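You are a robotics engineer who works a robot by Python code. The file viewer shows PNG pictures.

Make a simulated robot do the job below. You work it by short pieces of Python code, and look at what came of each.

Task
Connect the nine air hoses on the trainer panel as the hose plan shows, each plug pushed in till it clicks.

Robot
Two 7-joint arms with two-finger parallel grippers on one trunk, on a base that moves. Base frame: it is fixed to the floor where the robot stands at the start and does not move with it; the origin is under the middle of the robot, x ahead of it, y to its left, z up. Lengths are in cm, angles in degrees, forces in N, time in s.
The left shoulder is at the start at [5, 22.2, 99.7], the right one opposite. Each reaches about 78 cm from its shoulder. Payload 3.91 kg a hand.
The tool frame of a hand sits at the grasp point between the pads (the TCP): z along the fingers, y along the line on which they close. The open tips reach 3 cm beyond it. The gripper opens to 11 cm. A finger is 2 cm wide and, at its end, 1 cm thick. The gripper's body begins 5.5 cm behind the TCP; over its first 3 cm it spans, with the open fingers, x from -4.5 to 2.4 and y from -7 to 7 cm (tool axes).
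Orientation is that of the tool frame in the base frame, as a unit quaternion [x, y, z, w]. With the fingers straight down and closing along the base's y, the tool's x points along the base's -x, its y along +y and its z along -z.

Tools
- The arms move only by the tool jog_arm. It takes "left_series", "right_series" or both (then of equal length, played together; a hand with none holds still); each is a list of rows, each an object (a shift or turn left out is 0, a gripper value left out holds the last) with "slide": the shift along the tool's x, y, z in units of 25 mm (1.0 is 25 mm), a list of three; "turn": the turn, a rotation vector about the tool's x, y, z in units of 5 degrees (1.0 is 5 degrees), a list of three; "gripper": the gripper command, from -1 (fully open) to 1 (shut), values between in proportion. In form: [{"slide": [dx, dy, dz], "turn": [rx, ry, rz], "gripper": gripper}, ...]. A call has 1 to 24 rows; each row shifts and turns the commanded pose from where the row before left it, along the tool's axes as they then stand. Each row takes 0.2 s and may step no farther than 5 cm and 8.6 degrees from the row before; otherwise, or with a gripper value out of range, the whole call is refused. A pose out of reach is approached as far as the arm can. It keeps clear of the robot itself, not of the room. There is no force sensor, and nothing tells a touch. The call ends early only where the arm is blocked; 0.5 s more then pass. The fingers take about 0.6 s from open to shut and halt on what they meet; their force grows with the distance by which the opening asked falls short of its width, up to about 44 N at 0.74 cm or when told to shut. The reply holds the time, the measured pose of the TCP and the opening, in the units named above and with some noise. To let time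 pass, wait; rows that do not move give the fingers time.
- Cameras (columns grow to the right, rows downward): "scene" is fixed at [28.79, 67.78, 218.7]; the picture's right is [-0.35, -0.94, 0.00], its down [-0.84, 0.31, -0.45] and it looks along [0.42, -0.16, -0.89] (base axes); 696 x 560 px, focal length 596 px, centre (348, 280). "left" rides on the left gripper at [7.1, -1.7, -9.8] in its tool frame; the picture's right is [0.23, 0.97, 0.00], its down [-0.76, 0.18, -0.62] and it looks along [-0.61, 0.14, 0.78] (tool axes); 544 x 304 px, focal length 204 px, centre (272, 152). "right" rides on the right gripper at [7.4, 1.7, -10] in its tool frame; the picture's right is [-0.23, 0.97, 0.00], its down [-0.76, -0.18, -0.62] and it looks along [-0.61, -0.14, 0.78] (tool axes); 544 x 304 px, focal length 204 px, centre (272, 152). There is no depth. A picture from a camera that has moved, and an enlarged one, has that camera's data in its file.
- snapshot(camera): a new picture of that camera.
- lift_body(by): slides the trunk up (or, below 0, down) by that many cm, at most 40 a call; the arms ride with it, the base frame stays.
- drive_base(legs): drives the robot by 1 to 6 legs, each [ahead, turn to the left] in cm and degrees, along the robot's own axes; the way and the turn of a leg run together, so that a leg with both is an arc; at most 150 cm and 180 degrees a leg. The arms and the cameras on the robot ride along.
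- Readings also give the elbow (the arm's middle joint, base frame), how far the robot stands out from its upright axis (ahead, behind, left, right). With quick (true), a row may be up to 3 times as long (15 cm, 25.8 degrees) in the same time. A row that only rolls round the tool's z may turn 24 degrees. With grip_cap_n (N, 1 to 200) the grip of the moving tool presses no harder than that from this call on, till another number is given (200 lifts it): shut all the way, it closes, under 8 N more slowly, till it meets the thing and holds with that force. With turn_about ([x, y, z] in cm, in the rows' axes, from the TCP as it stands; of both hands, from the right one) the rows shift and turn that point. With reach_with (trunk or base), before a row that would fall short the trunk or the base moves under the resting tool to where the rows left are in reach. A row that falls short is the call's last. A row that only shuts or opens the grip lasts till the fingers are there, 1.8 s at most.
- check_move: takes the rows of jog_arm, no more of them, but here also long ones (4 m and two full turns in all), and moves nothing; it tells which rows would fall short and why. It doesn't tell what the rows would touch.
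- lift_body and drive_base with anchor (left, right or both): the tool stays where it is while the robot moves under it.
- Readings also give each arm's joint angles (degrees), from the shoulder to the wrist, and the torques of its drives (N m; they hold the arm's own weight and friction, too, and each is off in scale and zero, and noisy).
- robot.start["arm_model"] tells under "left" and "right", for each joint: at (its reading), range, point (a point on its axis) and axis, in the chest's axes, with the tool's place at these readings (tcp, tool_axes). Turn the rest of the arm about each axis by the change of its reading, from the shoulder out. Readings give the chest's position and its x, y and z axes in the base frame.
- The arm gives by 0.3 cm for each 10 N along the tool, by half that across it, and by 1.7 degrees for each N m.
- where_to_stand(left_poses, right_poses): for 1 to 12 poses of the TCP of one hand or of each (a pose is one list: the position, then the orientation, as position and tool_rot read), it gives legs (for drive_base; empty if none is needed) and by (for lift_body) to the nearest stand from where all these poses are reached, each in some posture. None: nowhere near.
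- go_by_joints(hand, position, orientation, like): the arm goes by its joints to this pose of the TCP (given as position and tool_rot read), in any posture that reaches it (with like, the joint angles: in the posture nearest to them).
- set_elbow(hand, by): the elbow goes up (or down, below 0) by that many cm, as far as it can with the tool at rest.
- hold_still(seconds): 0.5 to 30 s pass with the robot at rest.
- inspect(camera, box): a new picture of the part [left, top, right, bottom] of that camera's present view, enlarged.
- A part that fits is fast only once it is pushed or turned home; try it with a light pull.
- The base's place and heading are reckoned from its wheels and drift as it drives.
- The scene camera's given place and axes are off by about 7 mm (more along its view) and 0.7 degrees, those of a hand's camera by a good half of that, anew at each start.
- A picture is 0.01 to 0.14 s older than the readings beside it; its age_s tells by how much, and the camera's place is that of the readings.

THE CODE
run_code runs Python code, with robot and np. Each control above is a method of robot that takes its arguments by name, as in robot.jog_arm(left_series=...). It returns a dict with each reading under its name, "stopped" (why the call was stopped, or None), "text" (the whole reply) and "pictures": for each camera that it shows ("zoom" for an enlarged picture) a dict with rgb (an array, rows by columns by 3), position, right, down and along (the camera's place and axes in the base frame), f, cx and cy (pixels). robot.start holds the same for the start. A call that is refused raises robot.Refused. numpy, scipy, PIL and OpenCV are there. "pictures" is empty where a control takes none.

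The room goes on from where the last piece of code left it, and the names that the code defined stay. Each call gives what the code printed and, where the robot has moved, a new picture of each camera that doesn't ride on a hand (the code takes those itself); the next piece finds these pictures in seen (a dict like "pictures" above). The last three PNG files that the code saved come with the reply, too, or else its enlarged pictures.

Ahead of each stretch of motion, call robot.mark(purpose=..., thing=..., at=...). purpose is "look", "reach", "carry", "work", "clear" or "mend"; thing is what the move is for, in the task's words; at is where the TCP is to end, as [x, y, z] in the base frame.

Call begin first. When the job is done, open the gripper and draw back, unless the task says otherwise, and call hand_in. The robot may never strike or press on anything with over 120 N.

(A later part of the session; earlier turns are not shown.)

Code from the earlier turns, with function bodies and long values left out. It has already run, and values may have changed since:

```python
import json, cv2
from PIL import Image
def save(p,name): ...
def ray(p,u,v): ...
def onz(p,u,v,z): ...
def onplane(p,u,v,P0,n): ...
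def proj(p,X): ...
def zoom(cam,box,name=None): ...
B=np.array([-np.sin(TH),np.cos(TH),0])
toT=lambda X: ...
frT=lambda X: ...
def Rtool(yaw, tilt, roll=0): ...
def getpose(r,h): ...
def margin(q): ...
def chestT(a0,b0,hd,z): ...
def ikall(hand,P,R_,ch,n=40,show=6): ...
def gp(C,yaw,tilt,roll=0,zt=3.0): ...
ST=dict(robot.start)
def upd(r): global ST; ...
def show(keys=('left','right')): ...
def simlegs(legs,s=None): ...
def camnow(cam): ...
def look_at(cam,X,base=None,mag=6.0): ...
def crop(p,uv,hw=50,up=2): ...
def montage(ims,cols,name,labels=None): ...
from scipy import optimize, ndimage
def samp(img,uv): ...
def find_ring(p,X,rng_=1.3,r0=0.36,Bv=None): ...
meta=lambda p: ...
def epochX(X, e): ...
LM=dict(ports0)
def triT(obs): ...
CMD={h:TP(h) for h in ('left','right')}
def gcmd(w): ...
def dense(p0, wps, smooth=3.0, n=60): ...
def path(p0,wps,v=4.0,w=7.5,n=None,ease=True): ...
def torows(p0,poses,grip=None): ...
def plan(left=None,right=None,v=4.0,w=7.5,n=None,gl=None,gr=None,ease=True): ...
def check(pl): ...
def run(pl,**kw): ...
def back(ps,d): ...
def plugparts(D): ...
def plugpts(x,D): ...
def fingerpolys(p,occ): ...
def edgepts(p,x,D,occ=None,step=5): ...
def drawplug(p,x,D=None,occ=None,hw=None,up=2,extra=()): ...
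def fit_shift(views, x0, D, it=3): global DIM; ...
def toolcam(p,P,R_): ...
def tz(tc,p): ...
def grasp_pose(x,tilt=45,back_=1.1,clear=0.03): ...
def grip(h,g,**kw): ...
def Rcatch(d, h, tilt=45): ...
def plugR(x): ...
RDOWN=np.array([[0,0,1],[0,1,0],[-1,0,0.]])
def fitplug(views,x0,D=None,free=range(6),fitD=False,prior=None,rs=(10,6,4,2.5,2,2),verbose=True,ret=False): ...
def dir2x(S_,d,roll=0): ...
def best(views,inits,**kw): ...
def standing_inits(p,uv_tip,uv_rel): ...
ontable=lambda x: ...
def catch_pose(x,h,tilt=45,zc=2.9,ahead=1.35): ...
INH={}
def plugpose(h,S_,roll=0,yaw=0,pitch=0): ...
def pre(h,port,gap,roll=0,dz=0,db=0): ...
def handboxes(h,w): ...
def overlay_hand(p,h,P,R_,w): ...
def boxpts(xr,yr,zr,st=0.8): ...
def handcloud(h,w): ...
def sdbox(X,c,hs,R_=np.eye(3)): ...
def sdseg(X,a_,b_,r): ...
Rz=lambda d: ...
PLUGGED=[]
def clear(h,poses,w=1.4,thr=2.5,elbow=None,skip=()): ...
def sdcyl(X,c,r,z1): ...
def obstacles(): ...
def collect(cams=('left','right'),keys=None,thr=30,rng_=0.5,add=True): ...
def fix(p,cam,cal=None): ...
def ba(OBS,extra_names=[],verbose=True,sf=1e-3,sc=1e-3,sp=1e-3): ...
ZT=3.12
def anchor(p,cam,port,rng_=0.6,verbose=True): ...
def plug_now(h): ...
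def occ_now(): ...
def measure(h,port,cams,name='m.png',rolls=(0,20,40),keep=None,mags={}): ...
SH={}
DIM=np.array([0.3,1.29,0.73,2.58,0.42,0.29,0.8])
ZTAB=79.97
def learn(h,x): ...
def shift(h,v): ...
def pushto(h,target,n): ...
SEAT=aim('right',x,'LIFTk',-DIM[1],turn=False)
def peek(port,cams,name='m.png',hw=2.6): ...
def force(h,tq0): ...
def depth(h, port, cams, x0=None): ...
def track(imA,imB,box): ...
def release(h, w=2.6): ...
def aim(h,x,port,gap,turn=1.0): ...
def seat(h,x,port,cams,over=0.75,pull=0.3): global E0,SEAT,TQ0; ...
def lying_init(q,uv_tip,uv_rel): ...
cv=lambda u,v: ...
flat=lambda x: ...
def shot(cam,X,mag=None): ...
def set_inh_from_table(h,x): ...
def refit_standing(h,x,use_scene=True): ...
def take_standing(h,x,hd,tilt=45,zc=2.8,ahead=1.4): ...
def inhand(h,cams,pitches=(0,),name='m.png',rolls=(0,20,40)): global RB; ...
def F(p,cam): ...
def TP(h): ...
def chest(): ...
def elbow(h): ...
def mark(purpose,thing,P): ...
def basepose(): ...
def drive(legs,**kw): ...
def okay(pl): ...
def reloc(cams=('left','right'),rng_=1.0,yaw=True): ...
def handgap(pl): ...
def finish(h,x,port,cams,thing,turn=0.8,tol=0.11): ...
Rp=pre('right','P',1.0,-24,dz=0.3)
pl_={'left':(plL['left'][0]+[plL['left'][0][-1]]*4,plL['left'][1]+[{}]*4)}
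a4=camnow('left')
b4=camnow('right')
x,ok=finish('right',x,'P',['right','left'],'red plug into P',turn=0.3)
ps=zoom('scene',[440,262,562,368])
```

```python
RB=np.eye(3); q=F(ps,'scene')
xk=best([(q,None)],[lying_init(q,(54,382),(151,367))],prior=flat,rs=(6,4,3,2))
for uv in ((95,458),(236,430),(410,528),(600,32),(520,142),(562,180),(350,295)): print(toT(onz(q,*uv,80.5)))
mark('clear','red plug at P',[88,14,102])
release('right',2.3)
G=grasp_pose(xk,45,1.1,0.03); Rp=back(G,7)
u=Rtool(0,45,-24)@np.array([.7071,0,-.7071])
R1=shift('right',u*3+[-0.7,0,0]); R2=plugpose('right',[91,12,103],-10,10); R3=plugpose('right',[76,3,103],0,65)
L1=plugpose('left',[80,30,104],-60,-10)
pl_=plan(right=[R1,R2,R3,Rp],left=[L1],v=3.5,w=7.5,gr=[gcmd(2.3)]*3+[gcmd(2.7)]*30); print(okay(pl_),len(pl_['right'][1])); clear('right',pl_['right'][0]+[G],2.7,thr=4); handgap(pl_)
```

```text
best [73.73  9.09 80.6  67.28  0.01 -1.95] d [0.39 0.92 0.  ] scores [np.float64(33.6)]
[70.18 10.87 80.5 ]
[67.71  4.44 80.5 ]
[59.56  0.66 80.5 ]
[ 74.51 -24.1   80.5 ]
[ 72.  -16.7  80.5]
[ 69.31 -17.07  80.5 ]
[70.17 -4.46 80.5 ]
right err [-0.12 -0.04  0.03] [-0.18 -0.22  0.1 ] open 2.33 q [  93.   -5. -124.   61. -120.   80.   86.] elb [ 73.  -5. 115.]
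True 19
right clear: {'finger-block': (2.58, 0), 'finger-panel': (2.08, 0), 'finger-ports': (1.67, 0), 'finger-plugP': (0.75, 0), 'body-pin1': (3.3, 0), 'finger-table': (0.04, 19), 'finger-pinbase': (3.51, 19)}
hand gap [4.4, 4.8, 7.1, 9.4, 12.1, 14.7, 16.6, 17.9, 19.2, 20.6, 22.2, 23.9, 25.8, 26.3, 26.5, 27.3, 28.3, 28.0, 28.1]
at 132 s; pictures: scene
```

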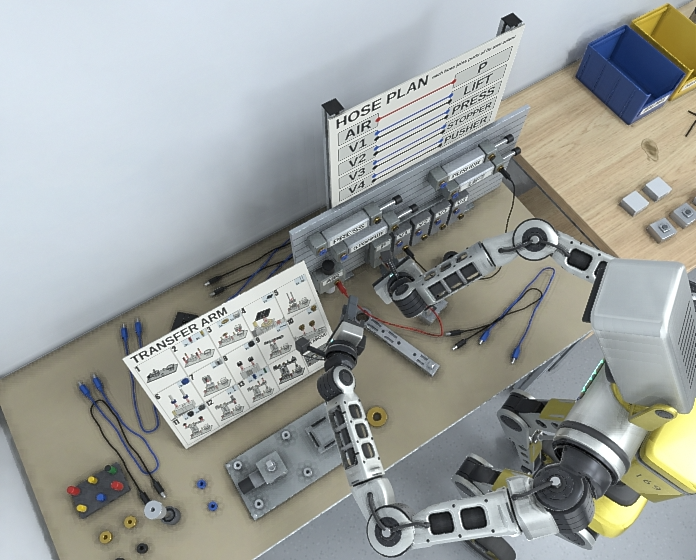

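```python
pl_.pop('left')
mark('reach','second black hose plug',G[0])
run(pl_)
def refit_lying(h,x,name='k.png'):
    global RB
    RB=np.eye(3); occ=occ_now(); q=shot(h,x[:3]-plugR(x)[:,0]*1.0,3.5)
    x1=best([(q,occ)],[x*[1,1,1,1,0,0]],prior=flat,rs=(16,12,8,5,3,2))
    Image.fromarray(np.hstack([cv2.resize(q['rgb'],(716,400),interpolation=cv2.INTER_CUBIC),drawplug(q,x1,None,occ)])).save(name); return x1
x1=refit_lying('right',xk)
```

```text
right err [-0.13 -0.06 -0.14] [-0.03 -0.12 -0.01] open 2.74 q [  78.   62. -114.  138. -158.   39.   56.] elb [ 69. -38. 111.]
best [73.68  9.09 80.6  67.07 -0.04 -8.71] d [ 0.39  0.92 -0.  ] scores [np.float64(32.8)]
at 136 s; pictures: scene, k.png
```

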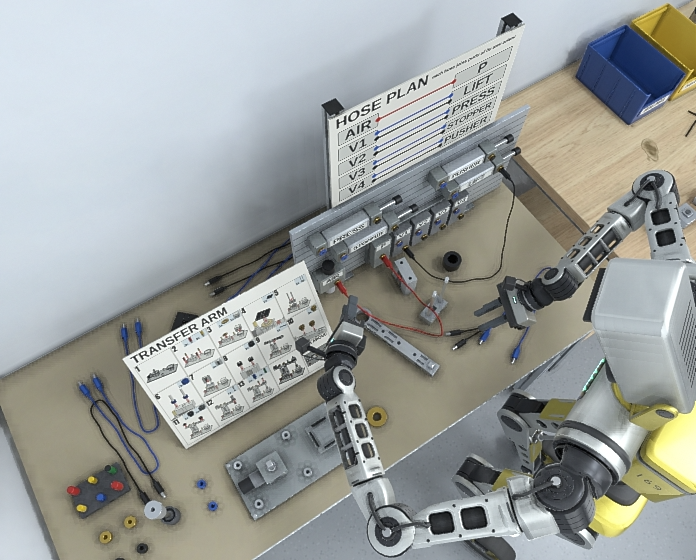

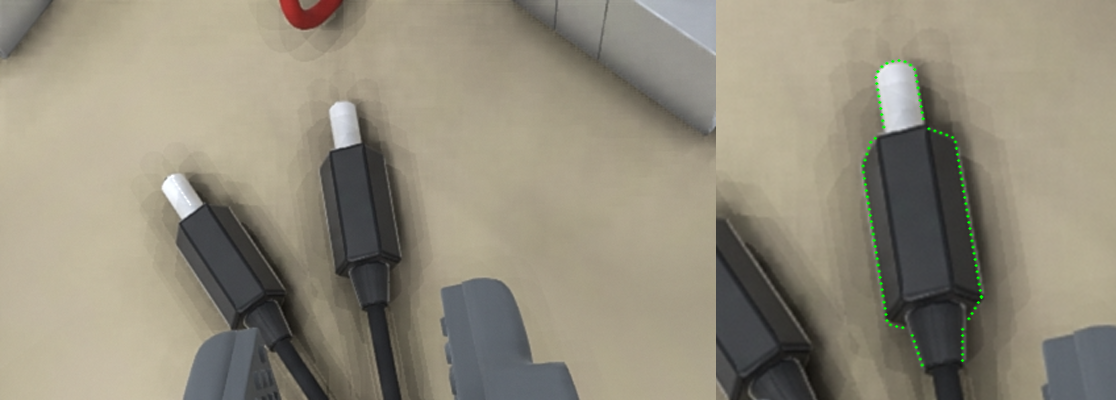

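```python
def take_lying(h,x,w=2.4,side=0.0,back_=1.05,tilt=45):
    G=grasp_pose(x,tilt,back_,0.03); G=(G[0]+plugR(x*[1,1,1,1,0,0])[:,1]*side,G[1]); k='gl' if h=='left' else 'gr'
    pl=plan(**{h:[back(G,2),G]},v=2.0,**{k:gcmd(w)})
    if not okay(pl): return False
    run(pl); P,R_=TP(h); P=(P+CMD[h][0])/2
    s=G[1].T@(x[:3]-P); t=np.radians(tilt); INH[h]=(s*[1,0,1],np.array([np.cos(t),0,np.sin(t)])); print('inh',s)
    grip(h,1.0); return True
if take_lying('right',x1,2.2,-0.1):
    W1=gp([73,-6,104],62,45,0,ZT); W2=gp([74,-15,119],50,45,0,ZT)
    pl_=plan(right=[shift('right',[0,-0.5,5]),W1,W2],v=2.6)
    if okay(pl_):
        mark('carry','second black hose',W2[0]); run(pl_)
vS=zoom('scene',[440,245,600,375],'k.png')
```

```text
right err [-0.1  -0.11 -0.04] [0.01 0.02 0.26] open 2.25 q [  65.   51. -105.  125. -161.   39.   55.] elb [ 71. -34. 106.]
inh [ 0.75 -0.08  3.95]
right opening 1.33
19 right hand would fall short: row 7, 8, 9, 10, 11, 12, 13, 15 (row 7: joint 4 at its end (1 is at the shoulder); short by 1.5 cm and 0.0 degrees; another posture of the arm reaches the last pose; with reach_with the robot looks for a place from which the rows are in reach)
at 138 s; pictures: scene, k.png
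```

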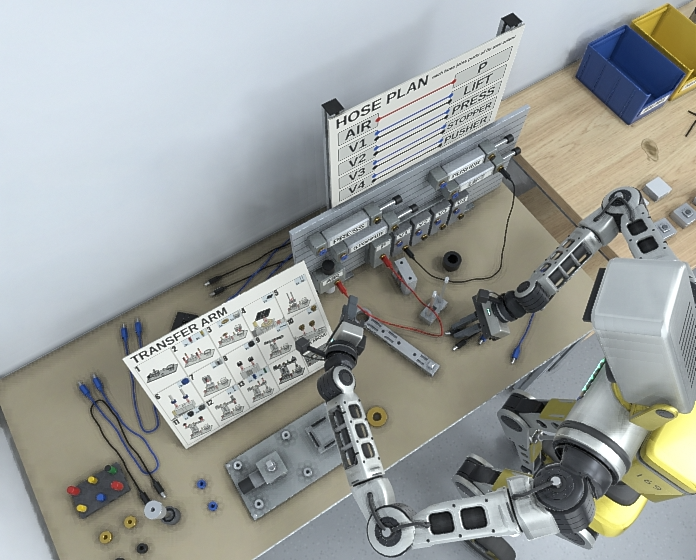

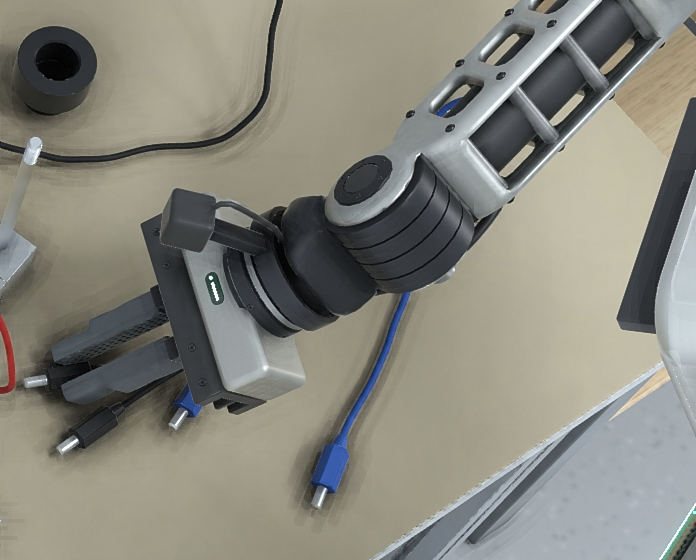

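```python
W1=gp([76,-5,103],78,45,0,ZT); W2=gp([76,-13,119],68,45,0,ZT)
pl_=plan(right=[shift('right',[0,-0.5,5]),W1,W2],v=2.6); clear('right',pl_['right'][0],thr=4)
if okay(pl_):
    mark('carry','second black hose',W2[0]); run(pl_)
vS=zoom('scene',[440,245,600,375],'k.png')
```

```text
right clear: {'finger-table': (1.27, 0), 'finger-pinbase': (3.99, 0)}
right err [ 0.05 -0.08 -0.12] [-0.01  0.05  0.14] open 1.32 q [120.  89. -75. 121. -57.  82.  -6.] elb [ 58. -46. 117.]
at 142 s; pictures: scene, k.png
```

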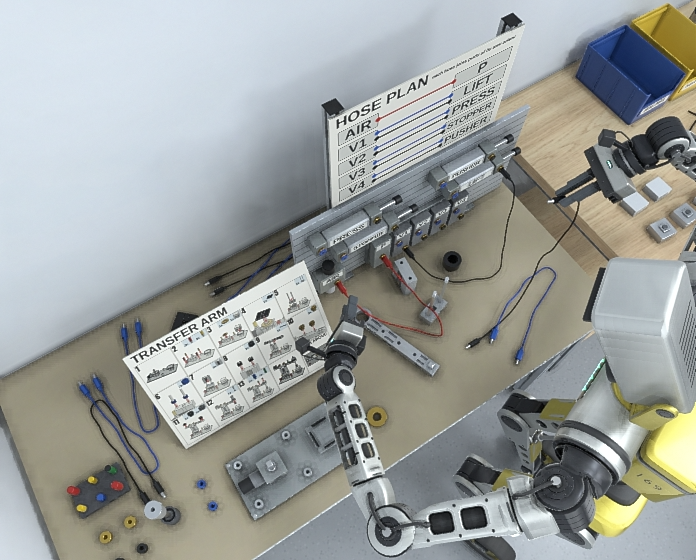

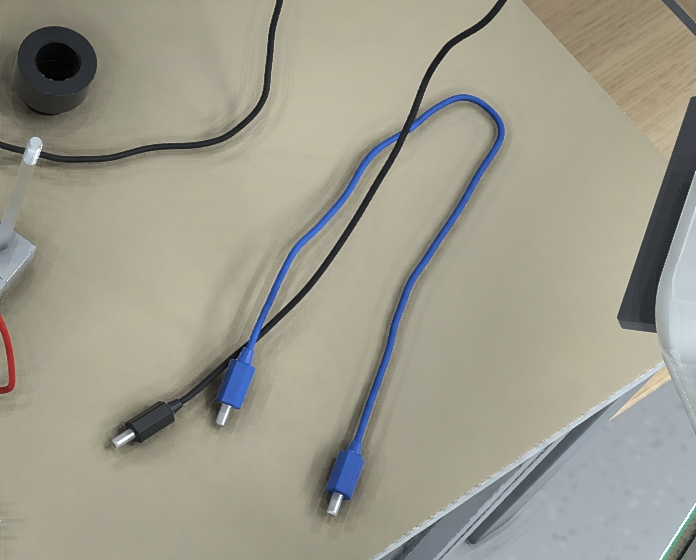

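```python
W3=gp([72,-12,133.3],50,45,0,ZT)
Rc=Rcatch([0,0,-1],-75); Lw=(np.array([68,10,101.]),Rc)
pl_=plan(right=[W3],left=[shift('left',[-5,0,5]),Lw],v=2.2,w=7.5,gl=gcmd(3.4)); print(len(pl_['left'][1])); clear('left',pl_['left'][0],3.4,thr=4)
if okay(pl_):
    mark('carry','second black hose',W3[0]); run(pl_)
    vS=zoom('scene',[460,255,600,368],'k.png'); a4=camnow('left'); save(a4,'k2.png')
```

```text
18
left clear: {}
left err [ 0.06  0.1  -0.09] [ 0.11 -0.11 -0.35] open 3.43 q [ 83.  40. -83. 121.  98. -51. -16.] elb [ 50.  48. 112.]
right err [-0.01 -0.04 -0.06] [-0.02  0.06  0.08] open 1.32 q [139.  66. -65. 107. -60. 103.  28.] elb [ 62. -41. 125.]
at 147 s; pictures: scene, k.png, k2.png
```

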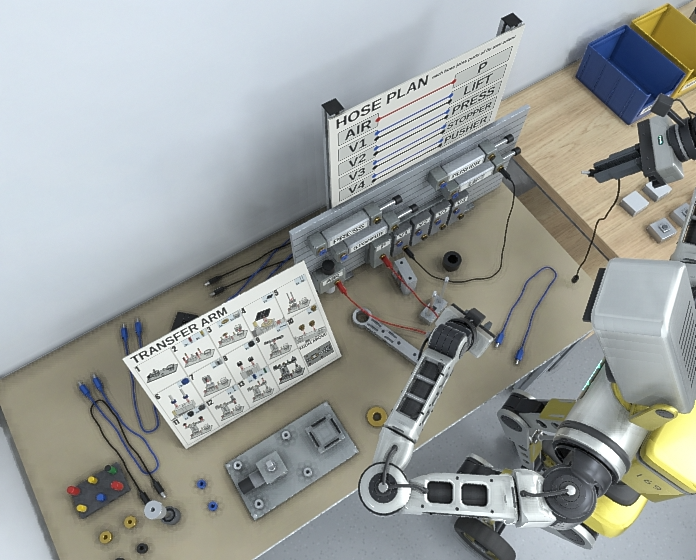

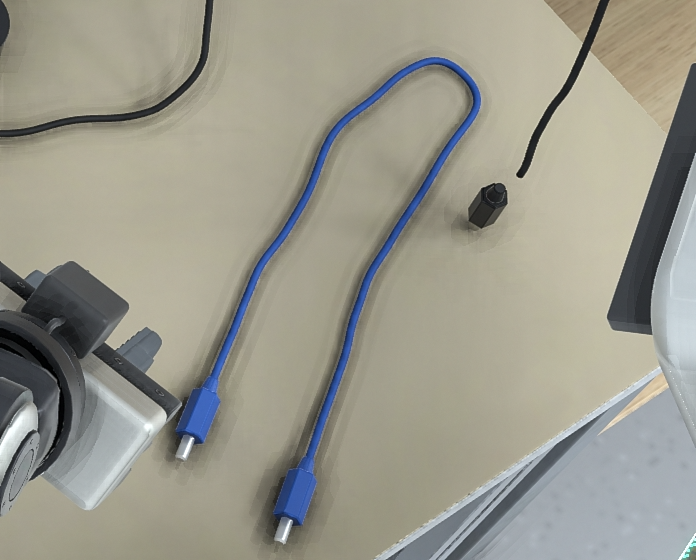

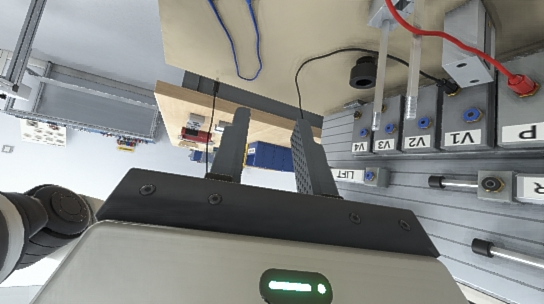

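```python
def darkblob(q,X0,col='k',rad=7):
    # centre of the plug body: thickest part of the hose's colour near X0
    im=q['rgb'].astype(float); r,g,b_=im[...,0],im[...,1],im[...,2]
    m={'k':im.max(2)<75,'b':(b_>r+45)&(b_>g+25),'r':(r>g+60)}[col]
    dt=ndimage.distance_transform_edt(m); scl=q['f']/np.dot(frT(X0)-q['position'],q['along']); c=proj(q,frT(X0))
    yy,xx=np.mgrid[:m.shape[0],:m.shape[1]]; core=(dt>0.42*scl)&(np.hypot(xx-c[0],yy-c[1])<rad*scl)
    lab,n=ndimage.label(core); bestc=None
    for i in range(1,n+1):
        if dt[lab==i].max()<1.0*scl:
            cc=np.array([xx[lab==i].mean()+.5,yy[lab==i].mean()+.5])
            if bestc is None or np.linalg.norm(cc-c)<np.linalg.norm(bestc-c): bestc=cc
    return bestc
X0=np.array([68,-17,84.]); pts=[]
qs=shot('scene',X0); ql=shot('left',X0,3.5)
box=lambda q,W,H:[int(v) for v in ((W/2-q['cx']*q0/q['f']),(H/2-q['cy']*q0/q['f']),(W/2+(W-q['cx'])*q0/q['f']),(H/2+(H-q['cy'])*q0/q['f']))]
q0=596; bs=box(qs,696,560); q0=203.8; bl_=box(ql,544,304)
U=[];V=[]
for i in range(12):
    s_=F(zoom('scene',bs),'scene'); l_=F(zoom('left',bl_),'left'); u=darkblob(s_,X0); v=darkblob(l_,X0)
    if u is not None: U.append(toT(onz(s_,*u,84)))
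    if v is not None: V.append(toT(onplane(l_,*v,frT([0,-17,0]),B)))
print(np.array(U).T,np.array(V).T); save(l_,'k.png')
```

```text
[[ 66.82  67.63  67.55  67.48  67.48  67.48  67.56  67.55  67.56  67.5   67.48  67.56]
 [-14.35 -14.72 -14.91 -14.98 -14.99 -14.99 -14.91 -14.91 -14.91 -14.94 -14.98 -14.91]
 [ 84.    84.    84.    84.    84.    84.    84.    84.    84.    84.    84.    84.  ]] [[ 67.57  67.89  67.9   67.9   67.9   67.9   67.89  67.89  67.9   67.9   67.89  67.9 ]
 [-17.   -17.   -17.   -17.   -17.   -17.   -17.   -17.   -17.   -17.   -17.   -17.  ]
 [ 82.08  83.78  82.41  82.41  82.42  82.42  82.47  82.46  82.43  82.43  82.47  82.42]]
at 151 s; pictures: k.png
```

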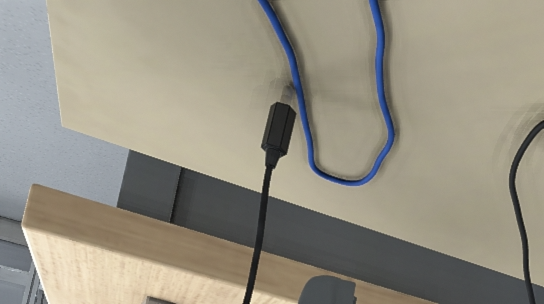

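```python
def find_standing(views,X0,col):
    global RB
    RB=RDOWN; obs=[(q,*darkblob(q,X0,col)) for q in views]
    if len(obs)>1: C,e=triT(obs)
    else: C=toT(onz(*obs[0],ZTAB+2.55)); e=0
    print('centre',C,e)
    return best([(q,None) for q in views],[dir2x(np.array([C[0],C[1],ZTAB+1.3]),np.array([0,0,-1.]),r_) for r_ in (0,20,40)],prior=ontable,rs=(20,14,8,5,3,2))
xs=find_standing([s_,l_],X0,'k')
GL=catch_pose(xs,-72); Lp=back(GL,7)
pl_=plan(left=[Lp],v=3.2,gl=gcmd(3.2)); clear('left',pl_['left'][0]+[GL],3.4,thr=4)
if okay(pl_):
    mark('reach','second plug of the black hose',GL[0]); run(pl_)
    xs2,im=refit_standing('left',xs); Image.fromarray(im).save('k.png')
```

```text
centre [ 67.69 -15.3   83.3 ] [array([0. , 0.1]), array([0.1, 0. ])]
best [ 67.79 -15.2   81.28  17.25   1.78  29.76] d [ 0.03  0.3  -0.95] scores [np.float64(21.3), np.float64(19.3), np.float64(19.2)]
left clear: {'finger-table': (1.61, 9)}
left err [-0.02  0.17 -0.23] [-0.01 -0.09 -0.  ] open 3.2 q [ 82. -10. -98. 104.  60. -62.  29.] elb [ 62.  26. 111.]
best [ 67.66 -14.97  81.22  28.62  -2.79  37.04] d [-0.05  0.48 -0.88] scores [np.float64(8.1), np.float64(8.0), np.float64(7.9)]
at 153 s; pictures: scene, k.png
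```

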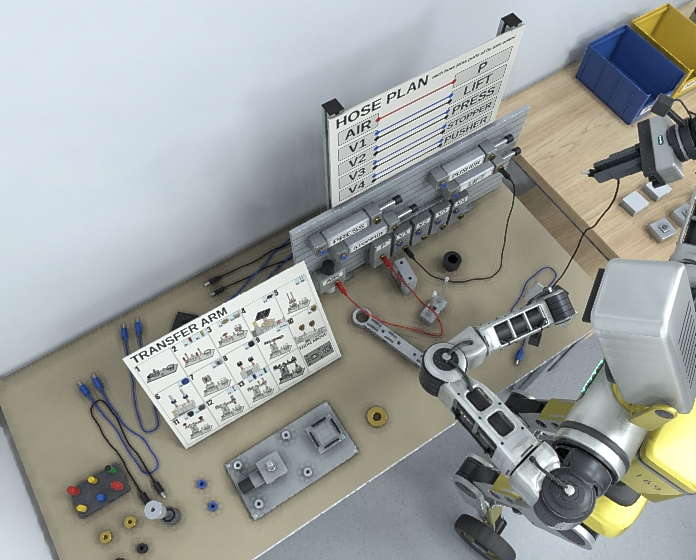

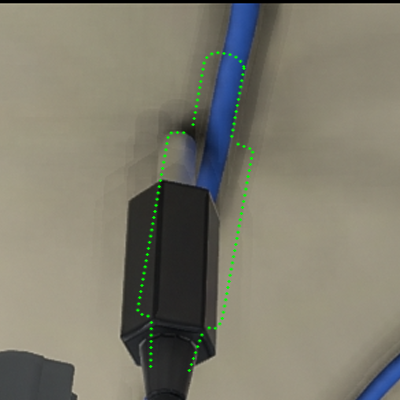

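```python
occ=occ_now(); q=shot('left',[67.7,-15.3,83.0])
C,e=triT([(q,*darkblob(q,np.array([67.7,-15.3,83.3]))),(s_,*darkblob(s_,X0))]); print(C,e)
RB=RDOWN
xs2=best([(q,occ),(s_,None),(l_,None)],[dir2x(C-[0,0,1.3],np.array([0,0,-1.]),r_) for r_ in (0,20,40)],rs=(20,14,8,5,3,2))
print('tip',xs2[:3]+plugR(xs2)[:,0]*DIM[1])
montage([drawplug(q,xs2,None,occ),drawplug(s_,xs2),drawplug(l_,xs2)],3,'k.png')
```

```text
[ 67.66 -15.77  82.7 ] [array([ 8.9, -2.1]), array([4.7, 1.1])]
best [ 67.84 -16.4   81.27   3.53   1.08  10.82] d [ 0.02  0.06 -1.  ] scores [np.float64(24.7), np.float64(24.6), np.float64(24.6)]
tip [ 67.86 -16.32  79.99]
at 153 s; pictures: k.png
```

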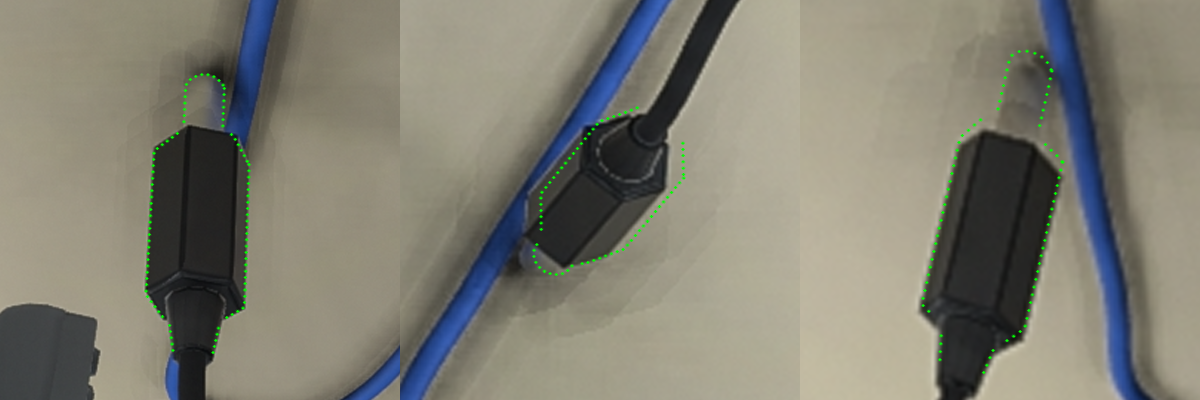

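```python
xs3,im=refit_standing('left',xs2); Image.fromarray(im).save('k.png')
if np.linalg.norm(xs3[:3]-xs2[:3])<0.3: take_standing('left',xs3,-72)
ch=chest()
for h,port,roll in (('right','V3k',0),('left','STOPk',0),('left','STOPk',-20)):
    print(port,roll); ikall(h,*pre(h,port,0,roll),ch,show=3); clear(h,[pre(h,port,g,roll) for g in (1.3,-1.29)],2.4,thr=3)
```

```text
best [ 67.83 -16.39  81.28   3.53   0.86  11.53] d [ 0.02  0.06 -1.  ] scores [np.float64(33.5), np.float64(33.5), np.float64(33.3)]
left err [-0.02  0.21 -0.19] [ 0.14  0.02 -0.02] open 3.2 q [  69.   -9. -104.   92.   50.  -42.   25.] elb [ 60.  26. 104.]
left opening 1.32
V3k 0
   [ 57.  49. -75. 107.  22. -77. -98.] m 37 elb [ 70. -33. 104.]
   [  53.   48.  -70.  107.   21.  -78. -101.] m 37 elb [ 69. -33. 103.]
   [  52.   48.  -69.  107.   20.  -78. -101.] m 37 elb [ 69. -33. 102.]
right clear: {'finger-bush': (1.69, 0), 'finger-ports': (0.45, 1), 'finger-panel': (1.35, 1)}
STOPk 0
   [  97.    3. -101.   76. -122.   59.   68.] m 26 elb [ 61.  33. 119.]
   [  82.    3.  -79.   76. -137.   71.   57.] m 26 elb [ 61.  33. 111.]
   [  81.    3.  -79.   76. -138.   72.   57.] m 26 elb [ 61.  33. 111.]
left clear: {'finger-ports': (0.49, 1), 'finger-panel': (1.39, 1)}
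STOPk -20
   [  89.   12.  -90.   80.   58.  -50. -110.] m 35 elb [ 59.  37. 114.]
   [  86.   12.  -87.   80.   57.  -51. -112.] m 35 elb [ 59.  37. 113.]
   [  81.   11.  -79.   80. -128.   56.   64.] m 34 elb [ 59.  36. 111.]
left clear: {'finger-ports': (0.4, 1), 'finger-panel': (1.39, 1)}
at 155 s; pictures: scene, k.png
```

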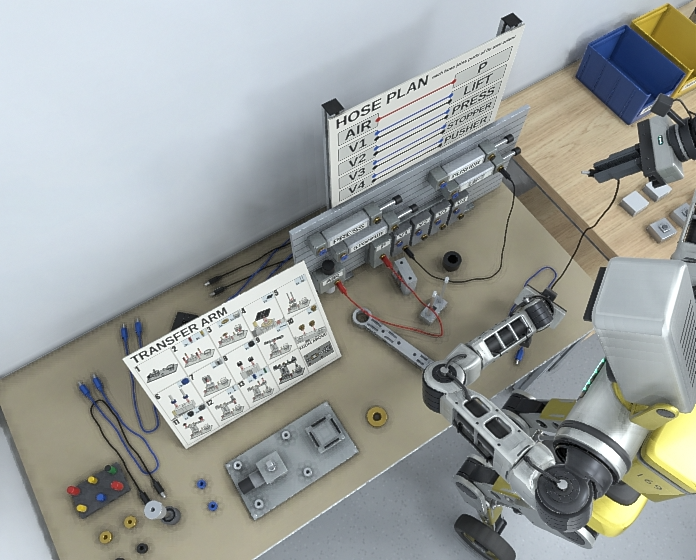

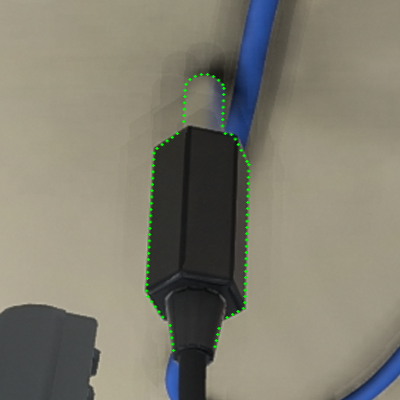

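```python
L1=shift('left',[0,2,9]); L2=plugpose('left',[80,3,116],-45,-25); L3=plugpose('left',[90,8,116],-10); L4=plugpose('left',[92,9.5,102],0)
Rp=pre('right','V3k',1.2,0,dz=0.15)
R1=plugpose('right',[80,-14,129],0,35); R2=plugpose('right',[91,-11,118],0,5); R3=plugpose('right',[93.5,-6.5,98],0)
pA=plan(left=[L1,L2,L3],right=[R1,R2],v=3.5); print(okay(pA),len(pA['left'][1])); handgap(pA); clear('left',pA['left'][0],thr=4)
mark('carry','black hose to V3 and STOPPER',Rp[0])
if okay(pA):
    run(pA)
    pB=plan(left=[L4],right=[R3,Rp],v=3.0); handgap(pB); clear('right',pB['right'][0],thr=3); print(okay(pB))
```

```text
25 every row is in reach
True 25
hand gap [28.7, 25.7, 23.0, 22.0, 21.8, 21.7, 21.2, 20.2, 19.5, 18.5, 17.5, 16.9, 16.6, 16.6, 16.2, 15.8, 15.1, 14.8, 14.7, 14.5, 13.3, 12.1, 11.0, 10.1, 9.7]
left clear: {'finger-table': (3.49, 0)}
25 every row is in reach
left err [0.02 0.08 0.11] [ 0.19 -0.07 -0.31] open 1.32 q [ 122.    8.  -99.   85.   86.  -59. -110.] elb [ 56.  34. 130.]
right err [ 0.05 -0.04  0.01] [-0.03  0.17  0.31] open 1.32 q [ 120.   62.  -86.  116. -105.   93.   64.] elb [ 67. -38. 123.]
hand gap [9.2, 8.5, 7.8, 7.2, 6.5, 5.9, 5.4, 5.3, 6.0, 6.8, 6.9, 7.1, 7.3]
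right clear: {'finger-bush': (1.98, 12), 'finger-ports': (2.83, 12)}
True
at 161 s; pictures: scene
```

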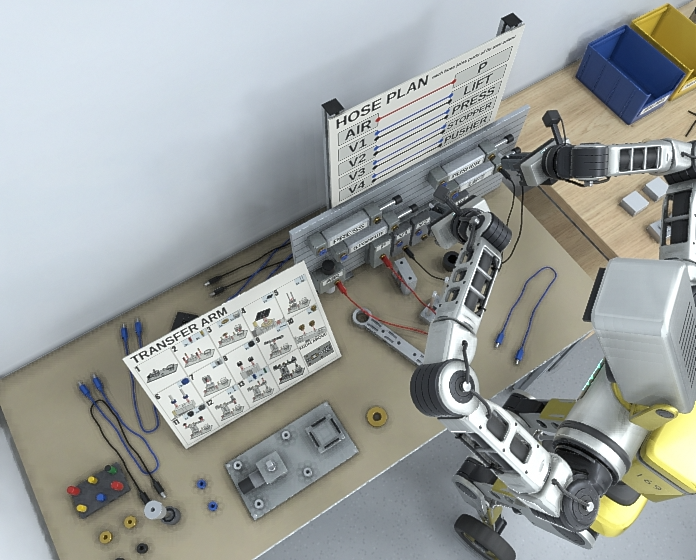

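```python
run(pB); RB=np.eye(3)
x,views=measure('right','V3k',['right','left'])
def both(name='k.png'):
    Image.fromarray(np.hstack([camnow('left')['rgb'],camnow('right')['rgb']])).save(name)
both()
```

```text
left err [ 0.01 -0.12 -0.08] [ 0.04 -0.04 -0.03] open 1.32 q [ 113.    2. -113.   87.   68.  -54. -100.] elb [ 59.  32. 126.]
right err [-0.1   0.13 -0.11] [0.17 0.01 0.28] open 1.32 q [  83.   49. -108.  110. -151.   70.  100.] elb [ 73. -32. 112.]
  right ring 70 0.38 shift [-0.04 -0.03 -0.02]
  left ring 41 0.378 shift [-0.03  0.09 -0.06]
best [94.84 -5.46 85.71  0.41 -3.23  4.28] d [ 1.    0.01 -0.06] scores [np.float64(24.4), np.float64(24.0), np.float64(23.4)]
tip-port [-1.16  0.22  0.1 ] in tool [ 0.96 -0.05  3.96] [ 0.67 -0.    0.75]
at 164 s; pictures: scene, m.png, k.png
```

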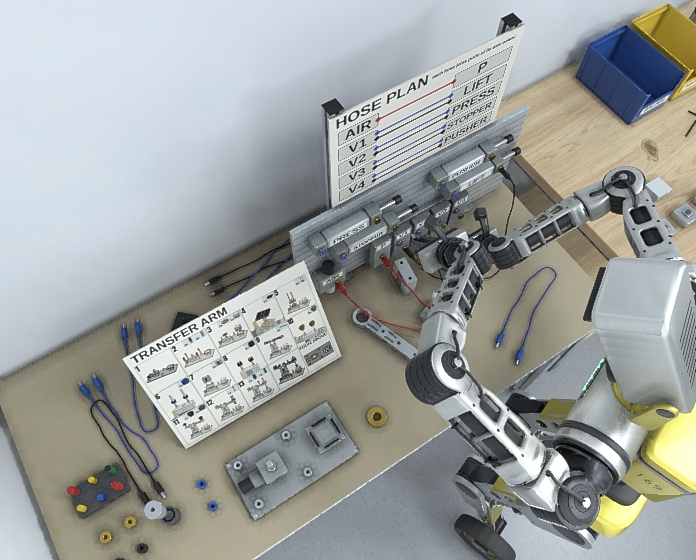

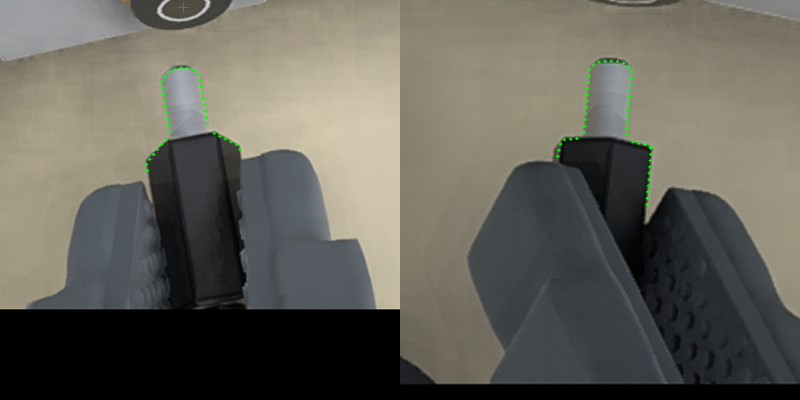

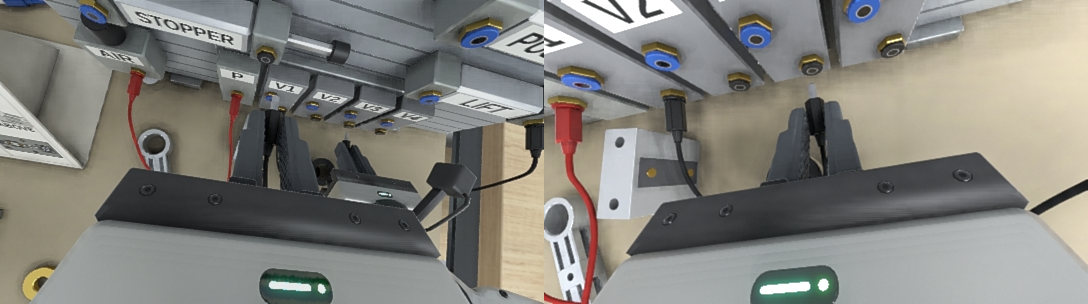

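```python
print(ST['clock'],PLUGGED,x)
x,ok=finish('right',x,'V3k',['right','left'],'black plug into V3',turn=0.3)
```

```text
164.1 ['LIFTk', 'V1k', 'AIR', 'P'] [94.84 -5.46 85.71  0.41 -3.23  4.28]
right err [ 0.08  0.05 -0.06] [ 0.18 -0.12  0.08] open 1.32 q [  82.   49. -108.  108. -152.   70.  100.] elb [ 72. -32. 112.]
  right ring 53 0.39 shift [0.07 0.11 0.05]
  left ring 34 0.378 shift [-0.03  0.08 -0.06]
best [95.71 -5.72 85.56  0.35 -0.01 11.35] d [ 1.    0.01 -0.  ] scores [np.float64(23.2)]
tip-port [-0.29 -0.04  0.03] in tool [ 0.81 -0.1   3.93] [ 0.69 -0.01  0.72]
right err [-0.78  0.12 -0.07] [0.05 1.03 0.09] open 1.32 q [  82.   48. -108.  104. -150.   67.   97.] elb [ 73. -31. 111.]
push lag [-0.86  0.07 -0.01] F [11.57  2.74 -1.98]
right err [ 0.23  0.11 -0.11] [0.09 0.05 0.03] open 1.32 q [  82.   48. -107.  105. -151.   68.   98.] elb [ 73. -31. 112.]
pull lag [ 0.16  0.05 -0.05] F [-2.03  0.25  1.89]
latched False
at 168 s; pictures: scene, m0.png, m.png
```

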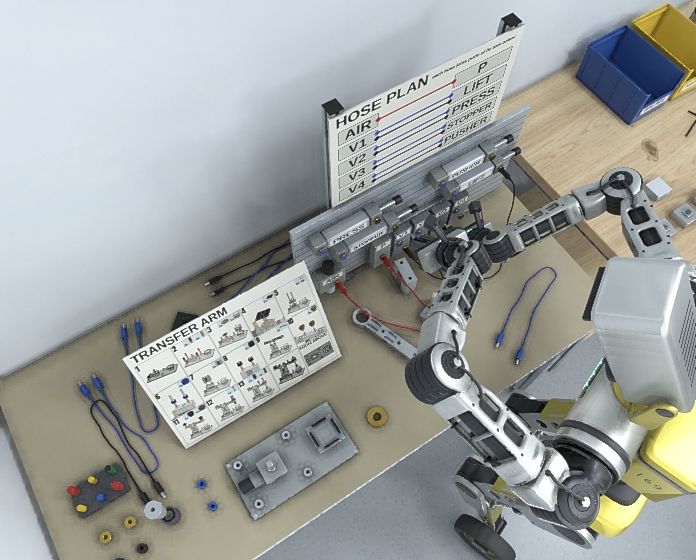

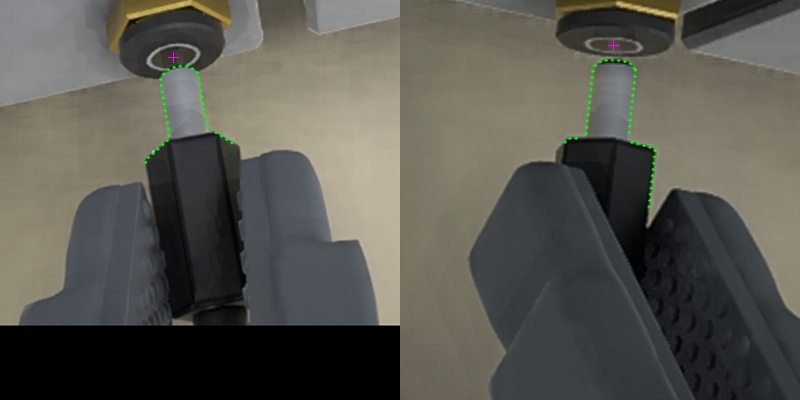

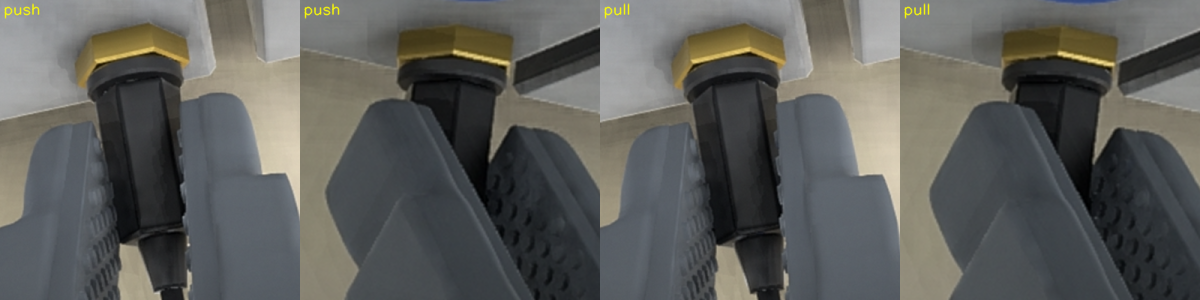

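```python
def pullmore(h,port,cams,pull=0.55):
    run(plan(**{h:[(SEAT[0]+[-pull,0,0],SEAT[1])]},n=2,ease=False)); lag=(TP(h)[0]-CMD[h][0]-E0); f=force(h,TQ0); print('pull lag',lag,'F',f)
    montage([cv2.resize(i,(300,300),interpolation=cv2.INTER_AREA) for i in peek(port,cams,None)],len(cams),'m.png')
pullmore('right','V3k',['right','left'])
```

```text
right err [ 0.5   0.03 -0.04] [ 0.17 -0.22  0.07] open 1.32 q [  82.   48. -107.  105. -152.   68.   98.] elb [ 73. -31. 112.]
pull lag [ 0.42 -0.02  0.02] F [-6.51 -0.69  3.03]
at 168 s; pictures: scene, m.png
```

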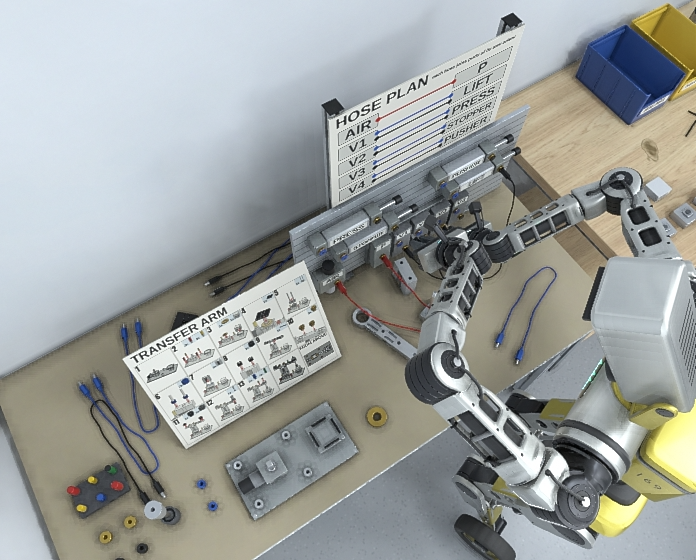

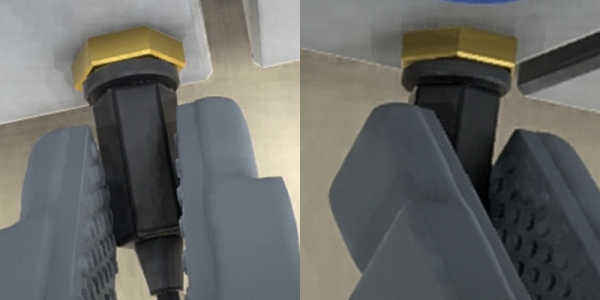

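```python
seat.__defaults__=(0.8,0.45)
PLUGGED.append('V3k'); mark('clear','black plug at V3',[85,-9,108])
release('right',2.5)
R1=shift('right',[-1.5,0,4]); R2=plugpose('right',[89,-9,103],15,10)
Lp=pre('left','STOPk',1.2,0)
pl_=plan(right=[R1,R2],left=[Lp],v=3); handgap(pl_); clear('right',pl_['right'][0],2.5,thr=2)
if okay(pl_):
    mark('carry','black plug to STOPPER',Lp[0]); run(pl_)
    x,views=measure('left','STOPk',['left','right','scene']); both()
```

```text
right err [-0.05  0.08  0.05] [ 0.23 -0.12 -0.03] open 2.51 q [  82.   48. -107.  105. -152.   68.   98.] elb [ 73. -31. 112.]
hand gap [6.8, 6.7, 6.2, 7.4, 8.5, 9.8, 11.3, 12.3]
right clear: {'finger-panel': (1.95, 0), 'finger-ports': (1.45, 0), 'finger-plugV3k': (0.48, 0)}
left err [-0.05 -0.04 -0.02] [ 0.08 -0.04 -0.14] open 1.32 q [ 108.    1. -115.   80.   66.  -50. -103.] elb [ 60.  32. 124.]
right err [-0.01 -0.06  0.09] [0.01 0.16 0.13] open 2.51 q [  98.   78.  -94.  135. -128.   64.   82.] elb [ 63. -43. 116.]
  left ring 69 0.38 shift [-0.01  0.19 -0.03]
  right ring 67 0.377 shift [-0.18  0.12  0.04]
  scene ring 56 0.389 shift [ 0.   -0.01  0.  ]
best [94.55 10.81 99.4   6.66 -6.71 38.86] d [ 0.99  0.12 -0.12] scores [np.float64(15.1), np.float64(14.7), np.float64(13.0)]
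tip-port [-1.48  0.13 -0.16] in tool [ 0.84 -0.03  3.63] [ 0.61 -0.12  0.78]
at 171 s; pictures: scene, m.png, k.png
```

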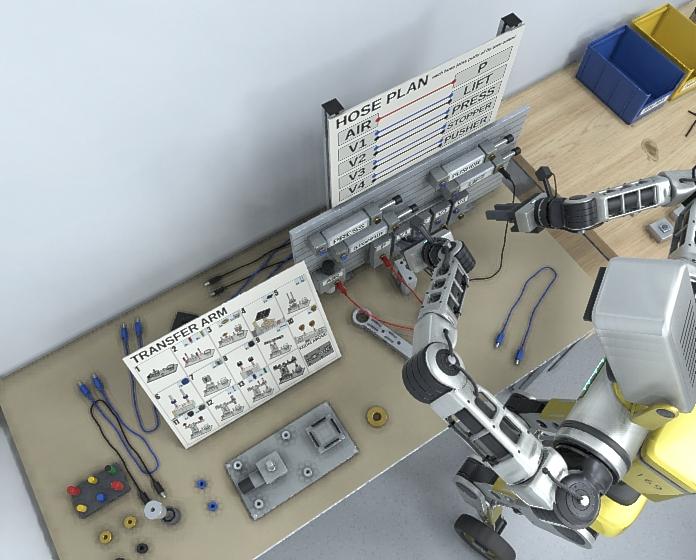

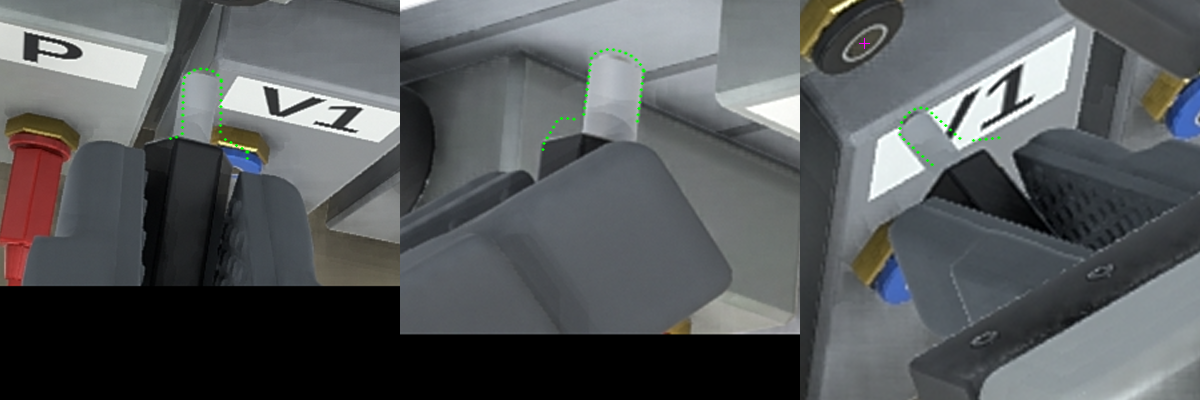

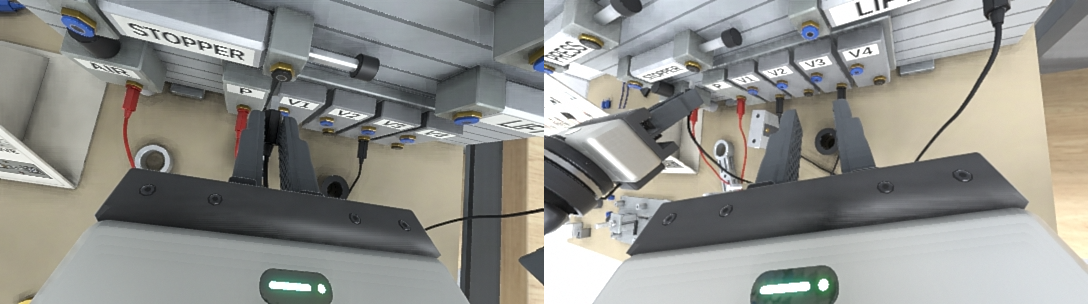

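```python
def relfit(h,views,port,S_,d,rolls=(0,20,40),offs=((0,0,0),(-0.35,0,0),(0.3,0,0),(-0.2,0,0.3),(-0.2,0,-0.3)),name='m.png',sd=0.006):
    global RB
    RB=np.eye(3); pr=lambda x:(plugR(x)[:,0]-d)/sd
    out=[fitplug(views,dir2x(S_+o_,d,rolls[0]),verbose=False,ret=True,rs=(10,6,4,2),prior=pr) for o_ in offs]; out.sort(key=lambda t:-t[2]); x0=out[0][0]
    x=best(views,[np.r_[x0[:5],r_] for r_ in rolls],rs=(5,3,2,2),prior=lambda x:pr(x)*0.25)
    d=plugR(x)[:,0]; tip=x[:3]+d*DIM[1]; P,R_=TP(h)
    print('tip-port',tip-LM[port],'in tool',R_.T@(x[:3]-P),R_.T@d)
    montage([drawplug(v[0],x,None,v[1],extra=[LM[port]]) for v in views],len(views),name); return x
def measure(h,port,cams,name='m.png',rolls=(0,20,40),keep=None,mags={}):
    S_,d=plug_now(h); X=frT((S_+LM[port])/2-[0.4,0,0]); views=[]; occ=occ_now()
    for cam in cams:
        base=camnow(cam); fb=F(base,cam); o,dd=ray(base,*proj(fb,X))
        dist=np.linalg.norm(X-fb['position']); mag=mags.get(cam, 6 if cam=='scene' else float(np.clip(dist/4.4,3,6)))
        p=look_at(cam,o+dd*20,base,mag); q,ok=anchor(p,cam,port)
        if not ok: print('  dropped',cam); continue
        SH[cam]=q['position']-F(p,cam)['position']; views.append((q,occ))
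    kw=dict(offs=((0,0,0),(-0.15,0,0),(0.15,0,0))) if len(rolls)==1 else {}
    return relfit(h,views,port,S_,d,rolls,name=name,**kw),views
x=relfit('left',views,'STOPk',*plug_now('left'))
```

```text
best [94.51 10.98 99.26 -0.25 -0.47  2.14] d [ 1.   -0.   -0.01] scores [np.float64(30.6), np.float64(29.8), np.float64(29.3)]
tip-port [-1.5   0.14 -0.16] in tool [ 0.72 -0.2   3.7 ] [0.7  0.   0.71]
at 171 s; pictures: m.png
```

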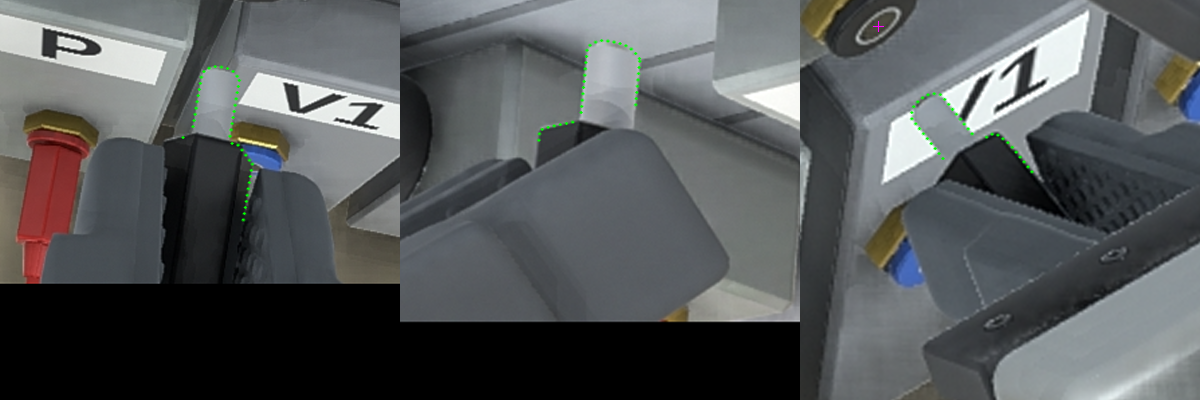

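```python
x,ok=finish('left',x,'STOPk',['left','right','scene'],'black plug into STOPPER',turn=0.5)
```

```text
left err [-0.05  0.14  0.09] [ 0.02 -0.19 -0.03] open 1.32 q [ 107.    0. -114.   76.   68.  -50. -106.] elb [ 60.  31. 123.]
  left ring 58 0.382 shift [-0.02  0.18 -0.03]
  right ring 65 0.376 shift [-0.17  0.13  0.05]
  scene ring 42 0.386 shift [-0.   -0.01  0.  ]
best [95.66 10.91 99.54  0.62 -1.74  5.06] d [ 1.    0.01 -0.03] scores [np.float64(30.0)]
tip-port [-0.36  0.09  0.09] in tool [ 0.72 -0.08  3.69] [ 0.68 -0.01  0.73]
left err [-0.8   0.04  0.08] [0.06 0.58 0.07] open 1.32 q [ 105.   -3. -113.   69.   72.  -49. -112.] elb [ 60.  29. 122.]
push lag [-0.75 -0.09 -0.01] F [17.24 -2.15  0.08]
left err [ 0.29  0.18 -0.01] [ 0.05 -0.55  0.12] open 1.32 q [ 106.   -2. -114.   71.   68.  -49. -109.] elb [ 60.  30. 122.]
pull lag [ 0.34  0.04 -0.1 ] F [-6.92  1.08 -1.14]
latched True
at 175 s; pictures: scene, m0.png, m.png
```

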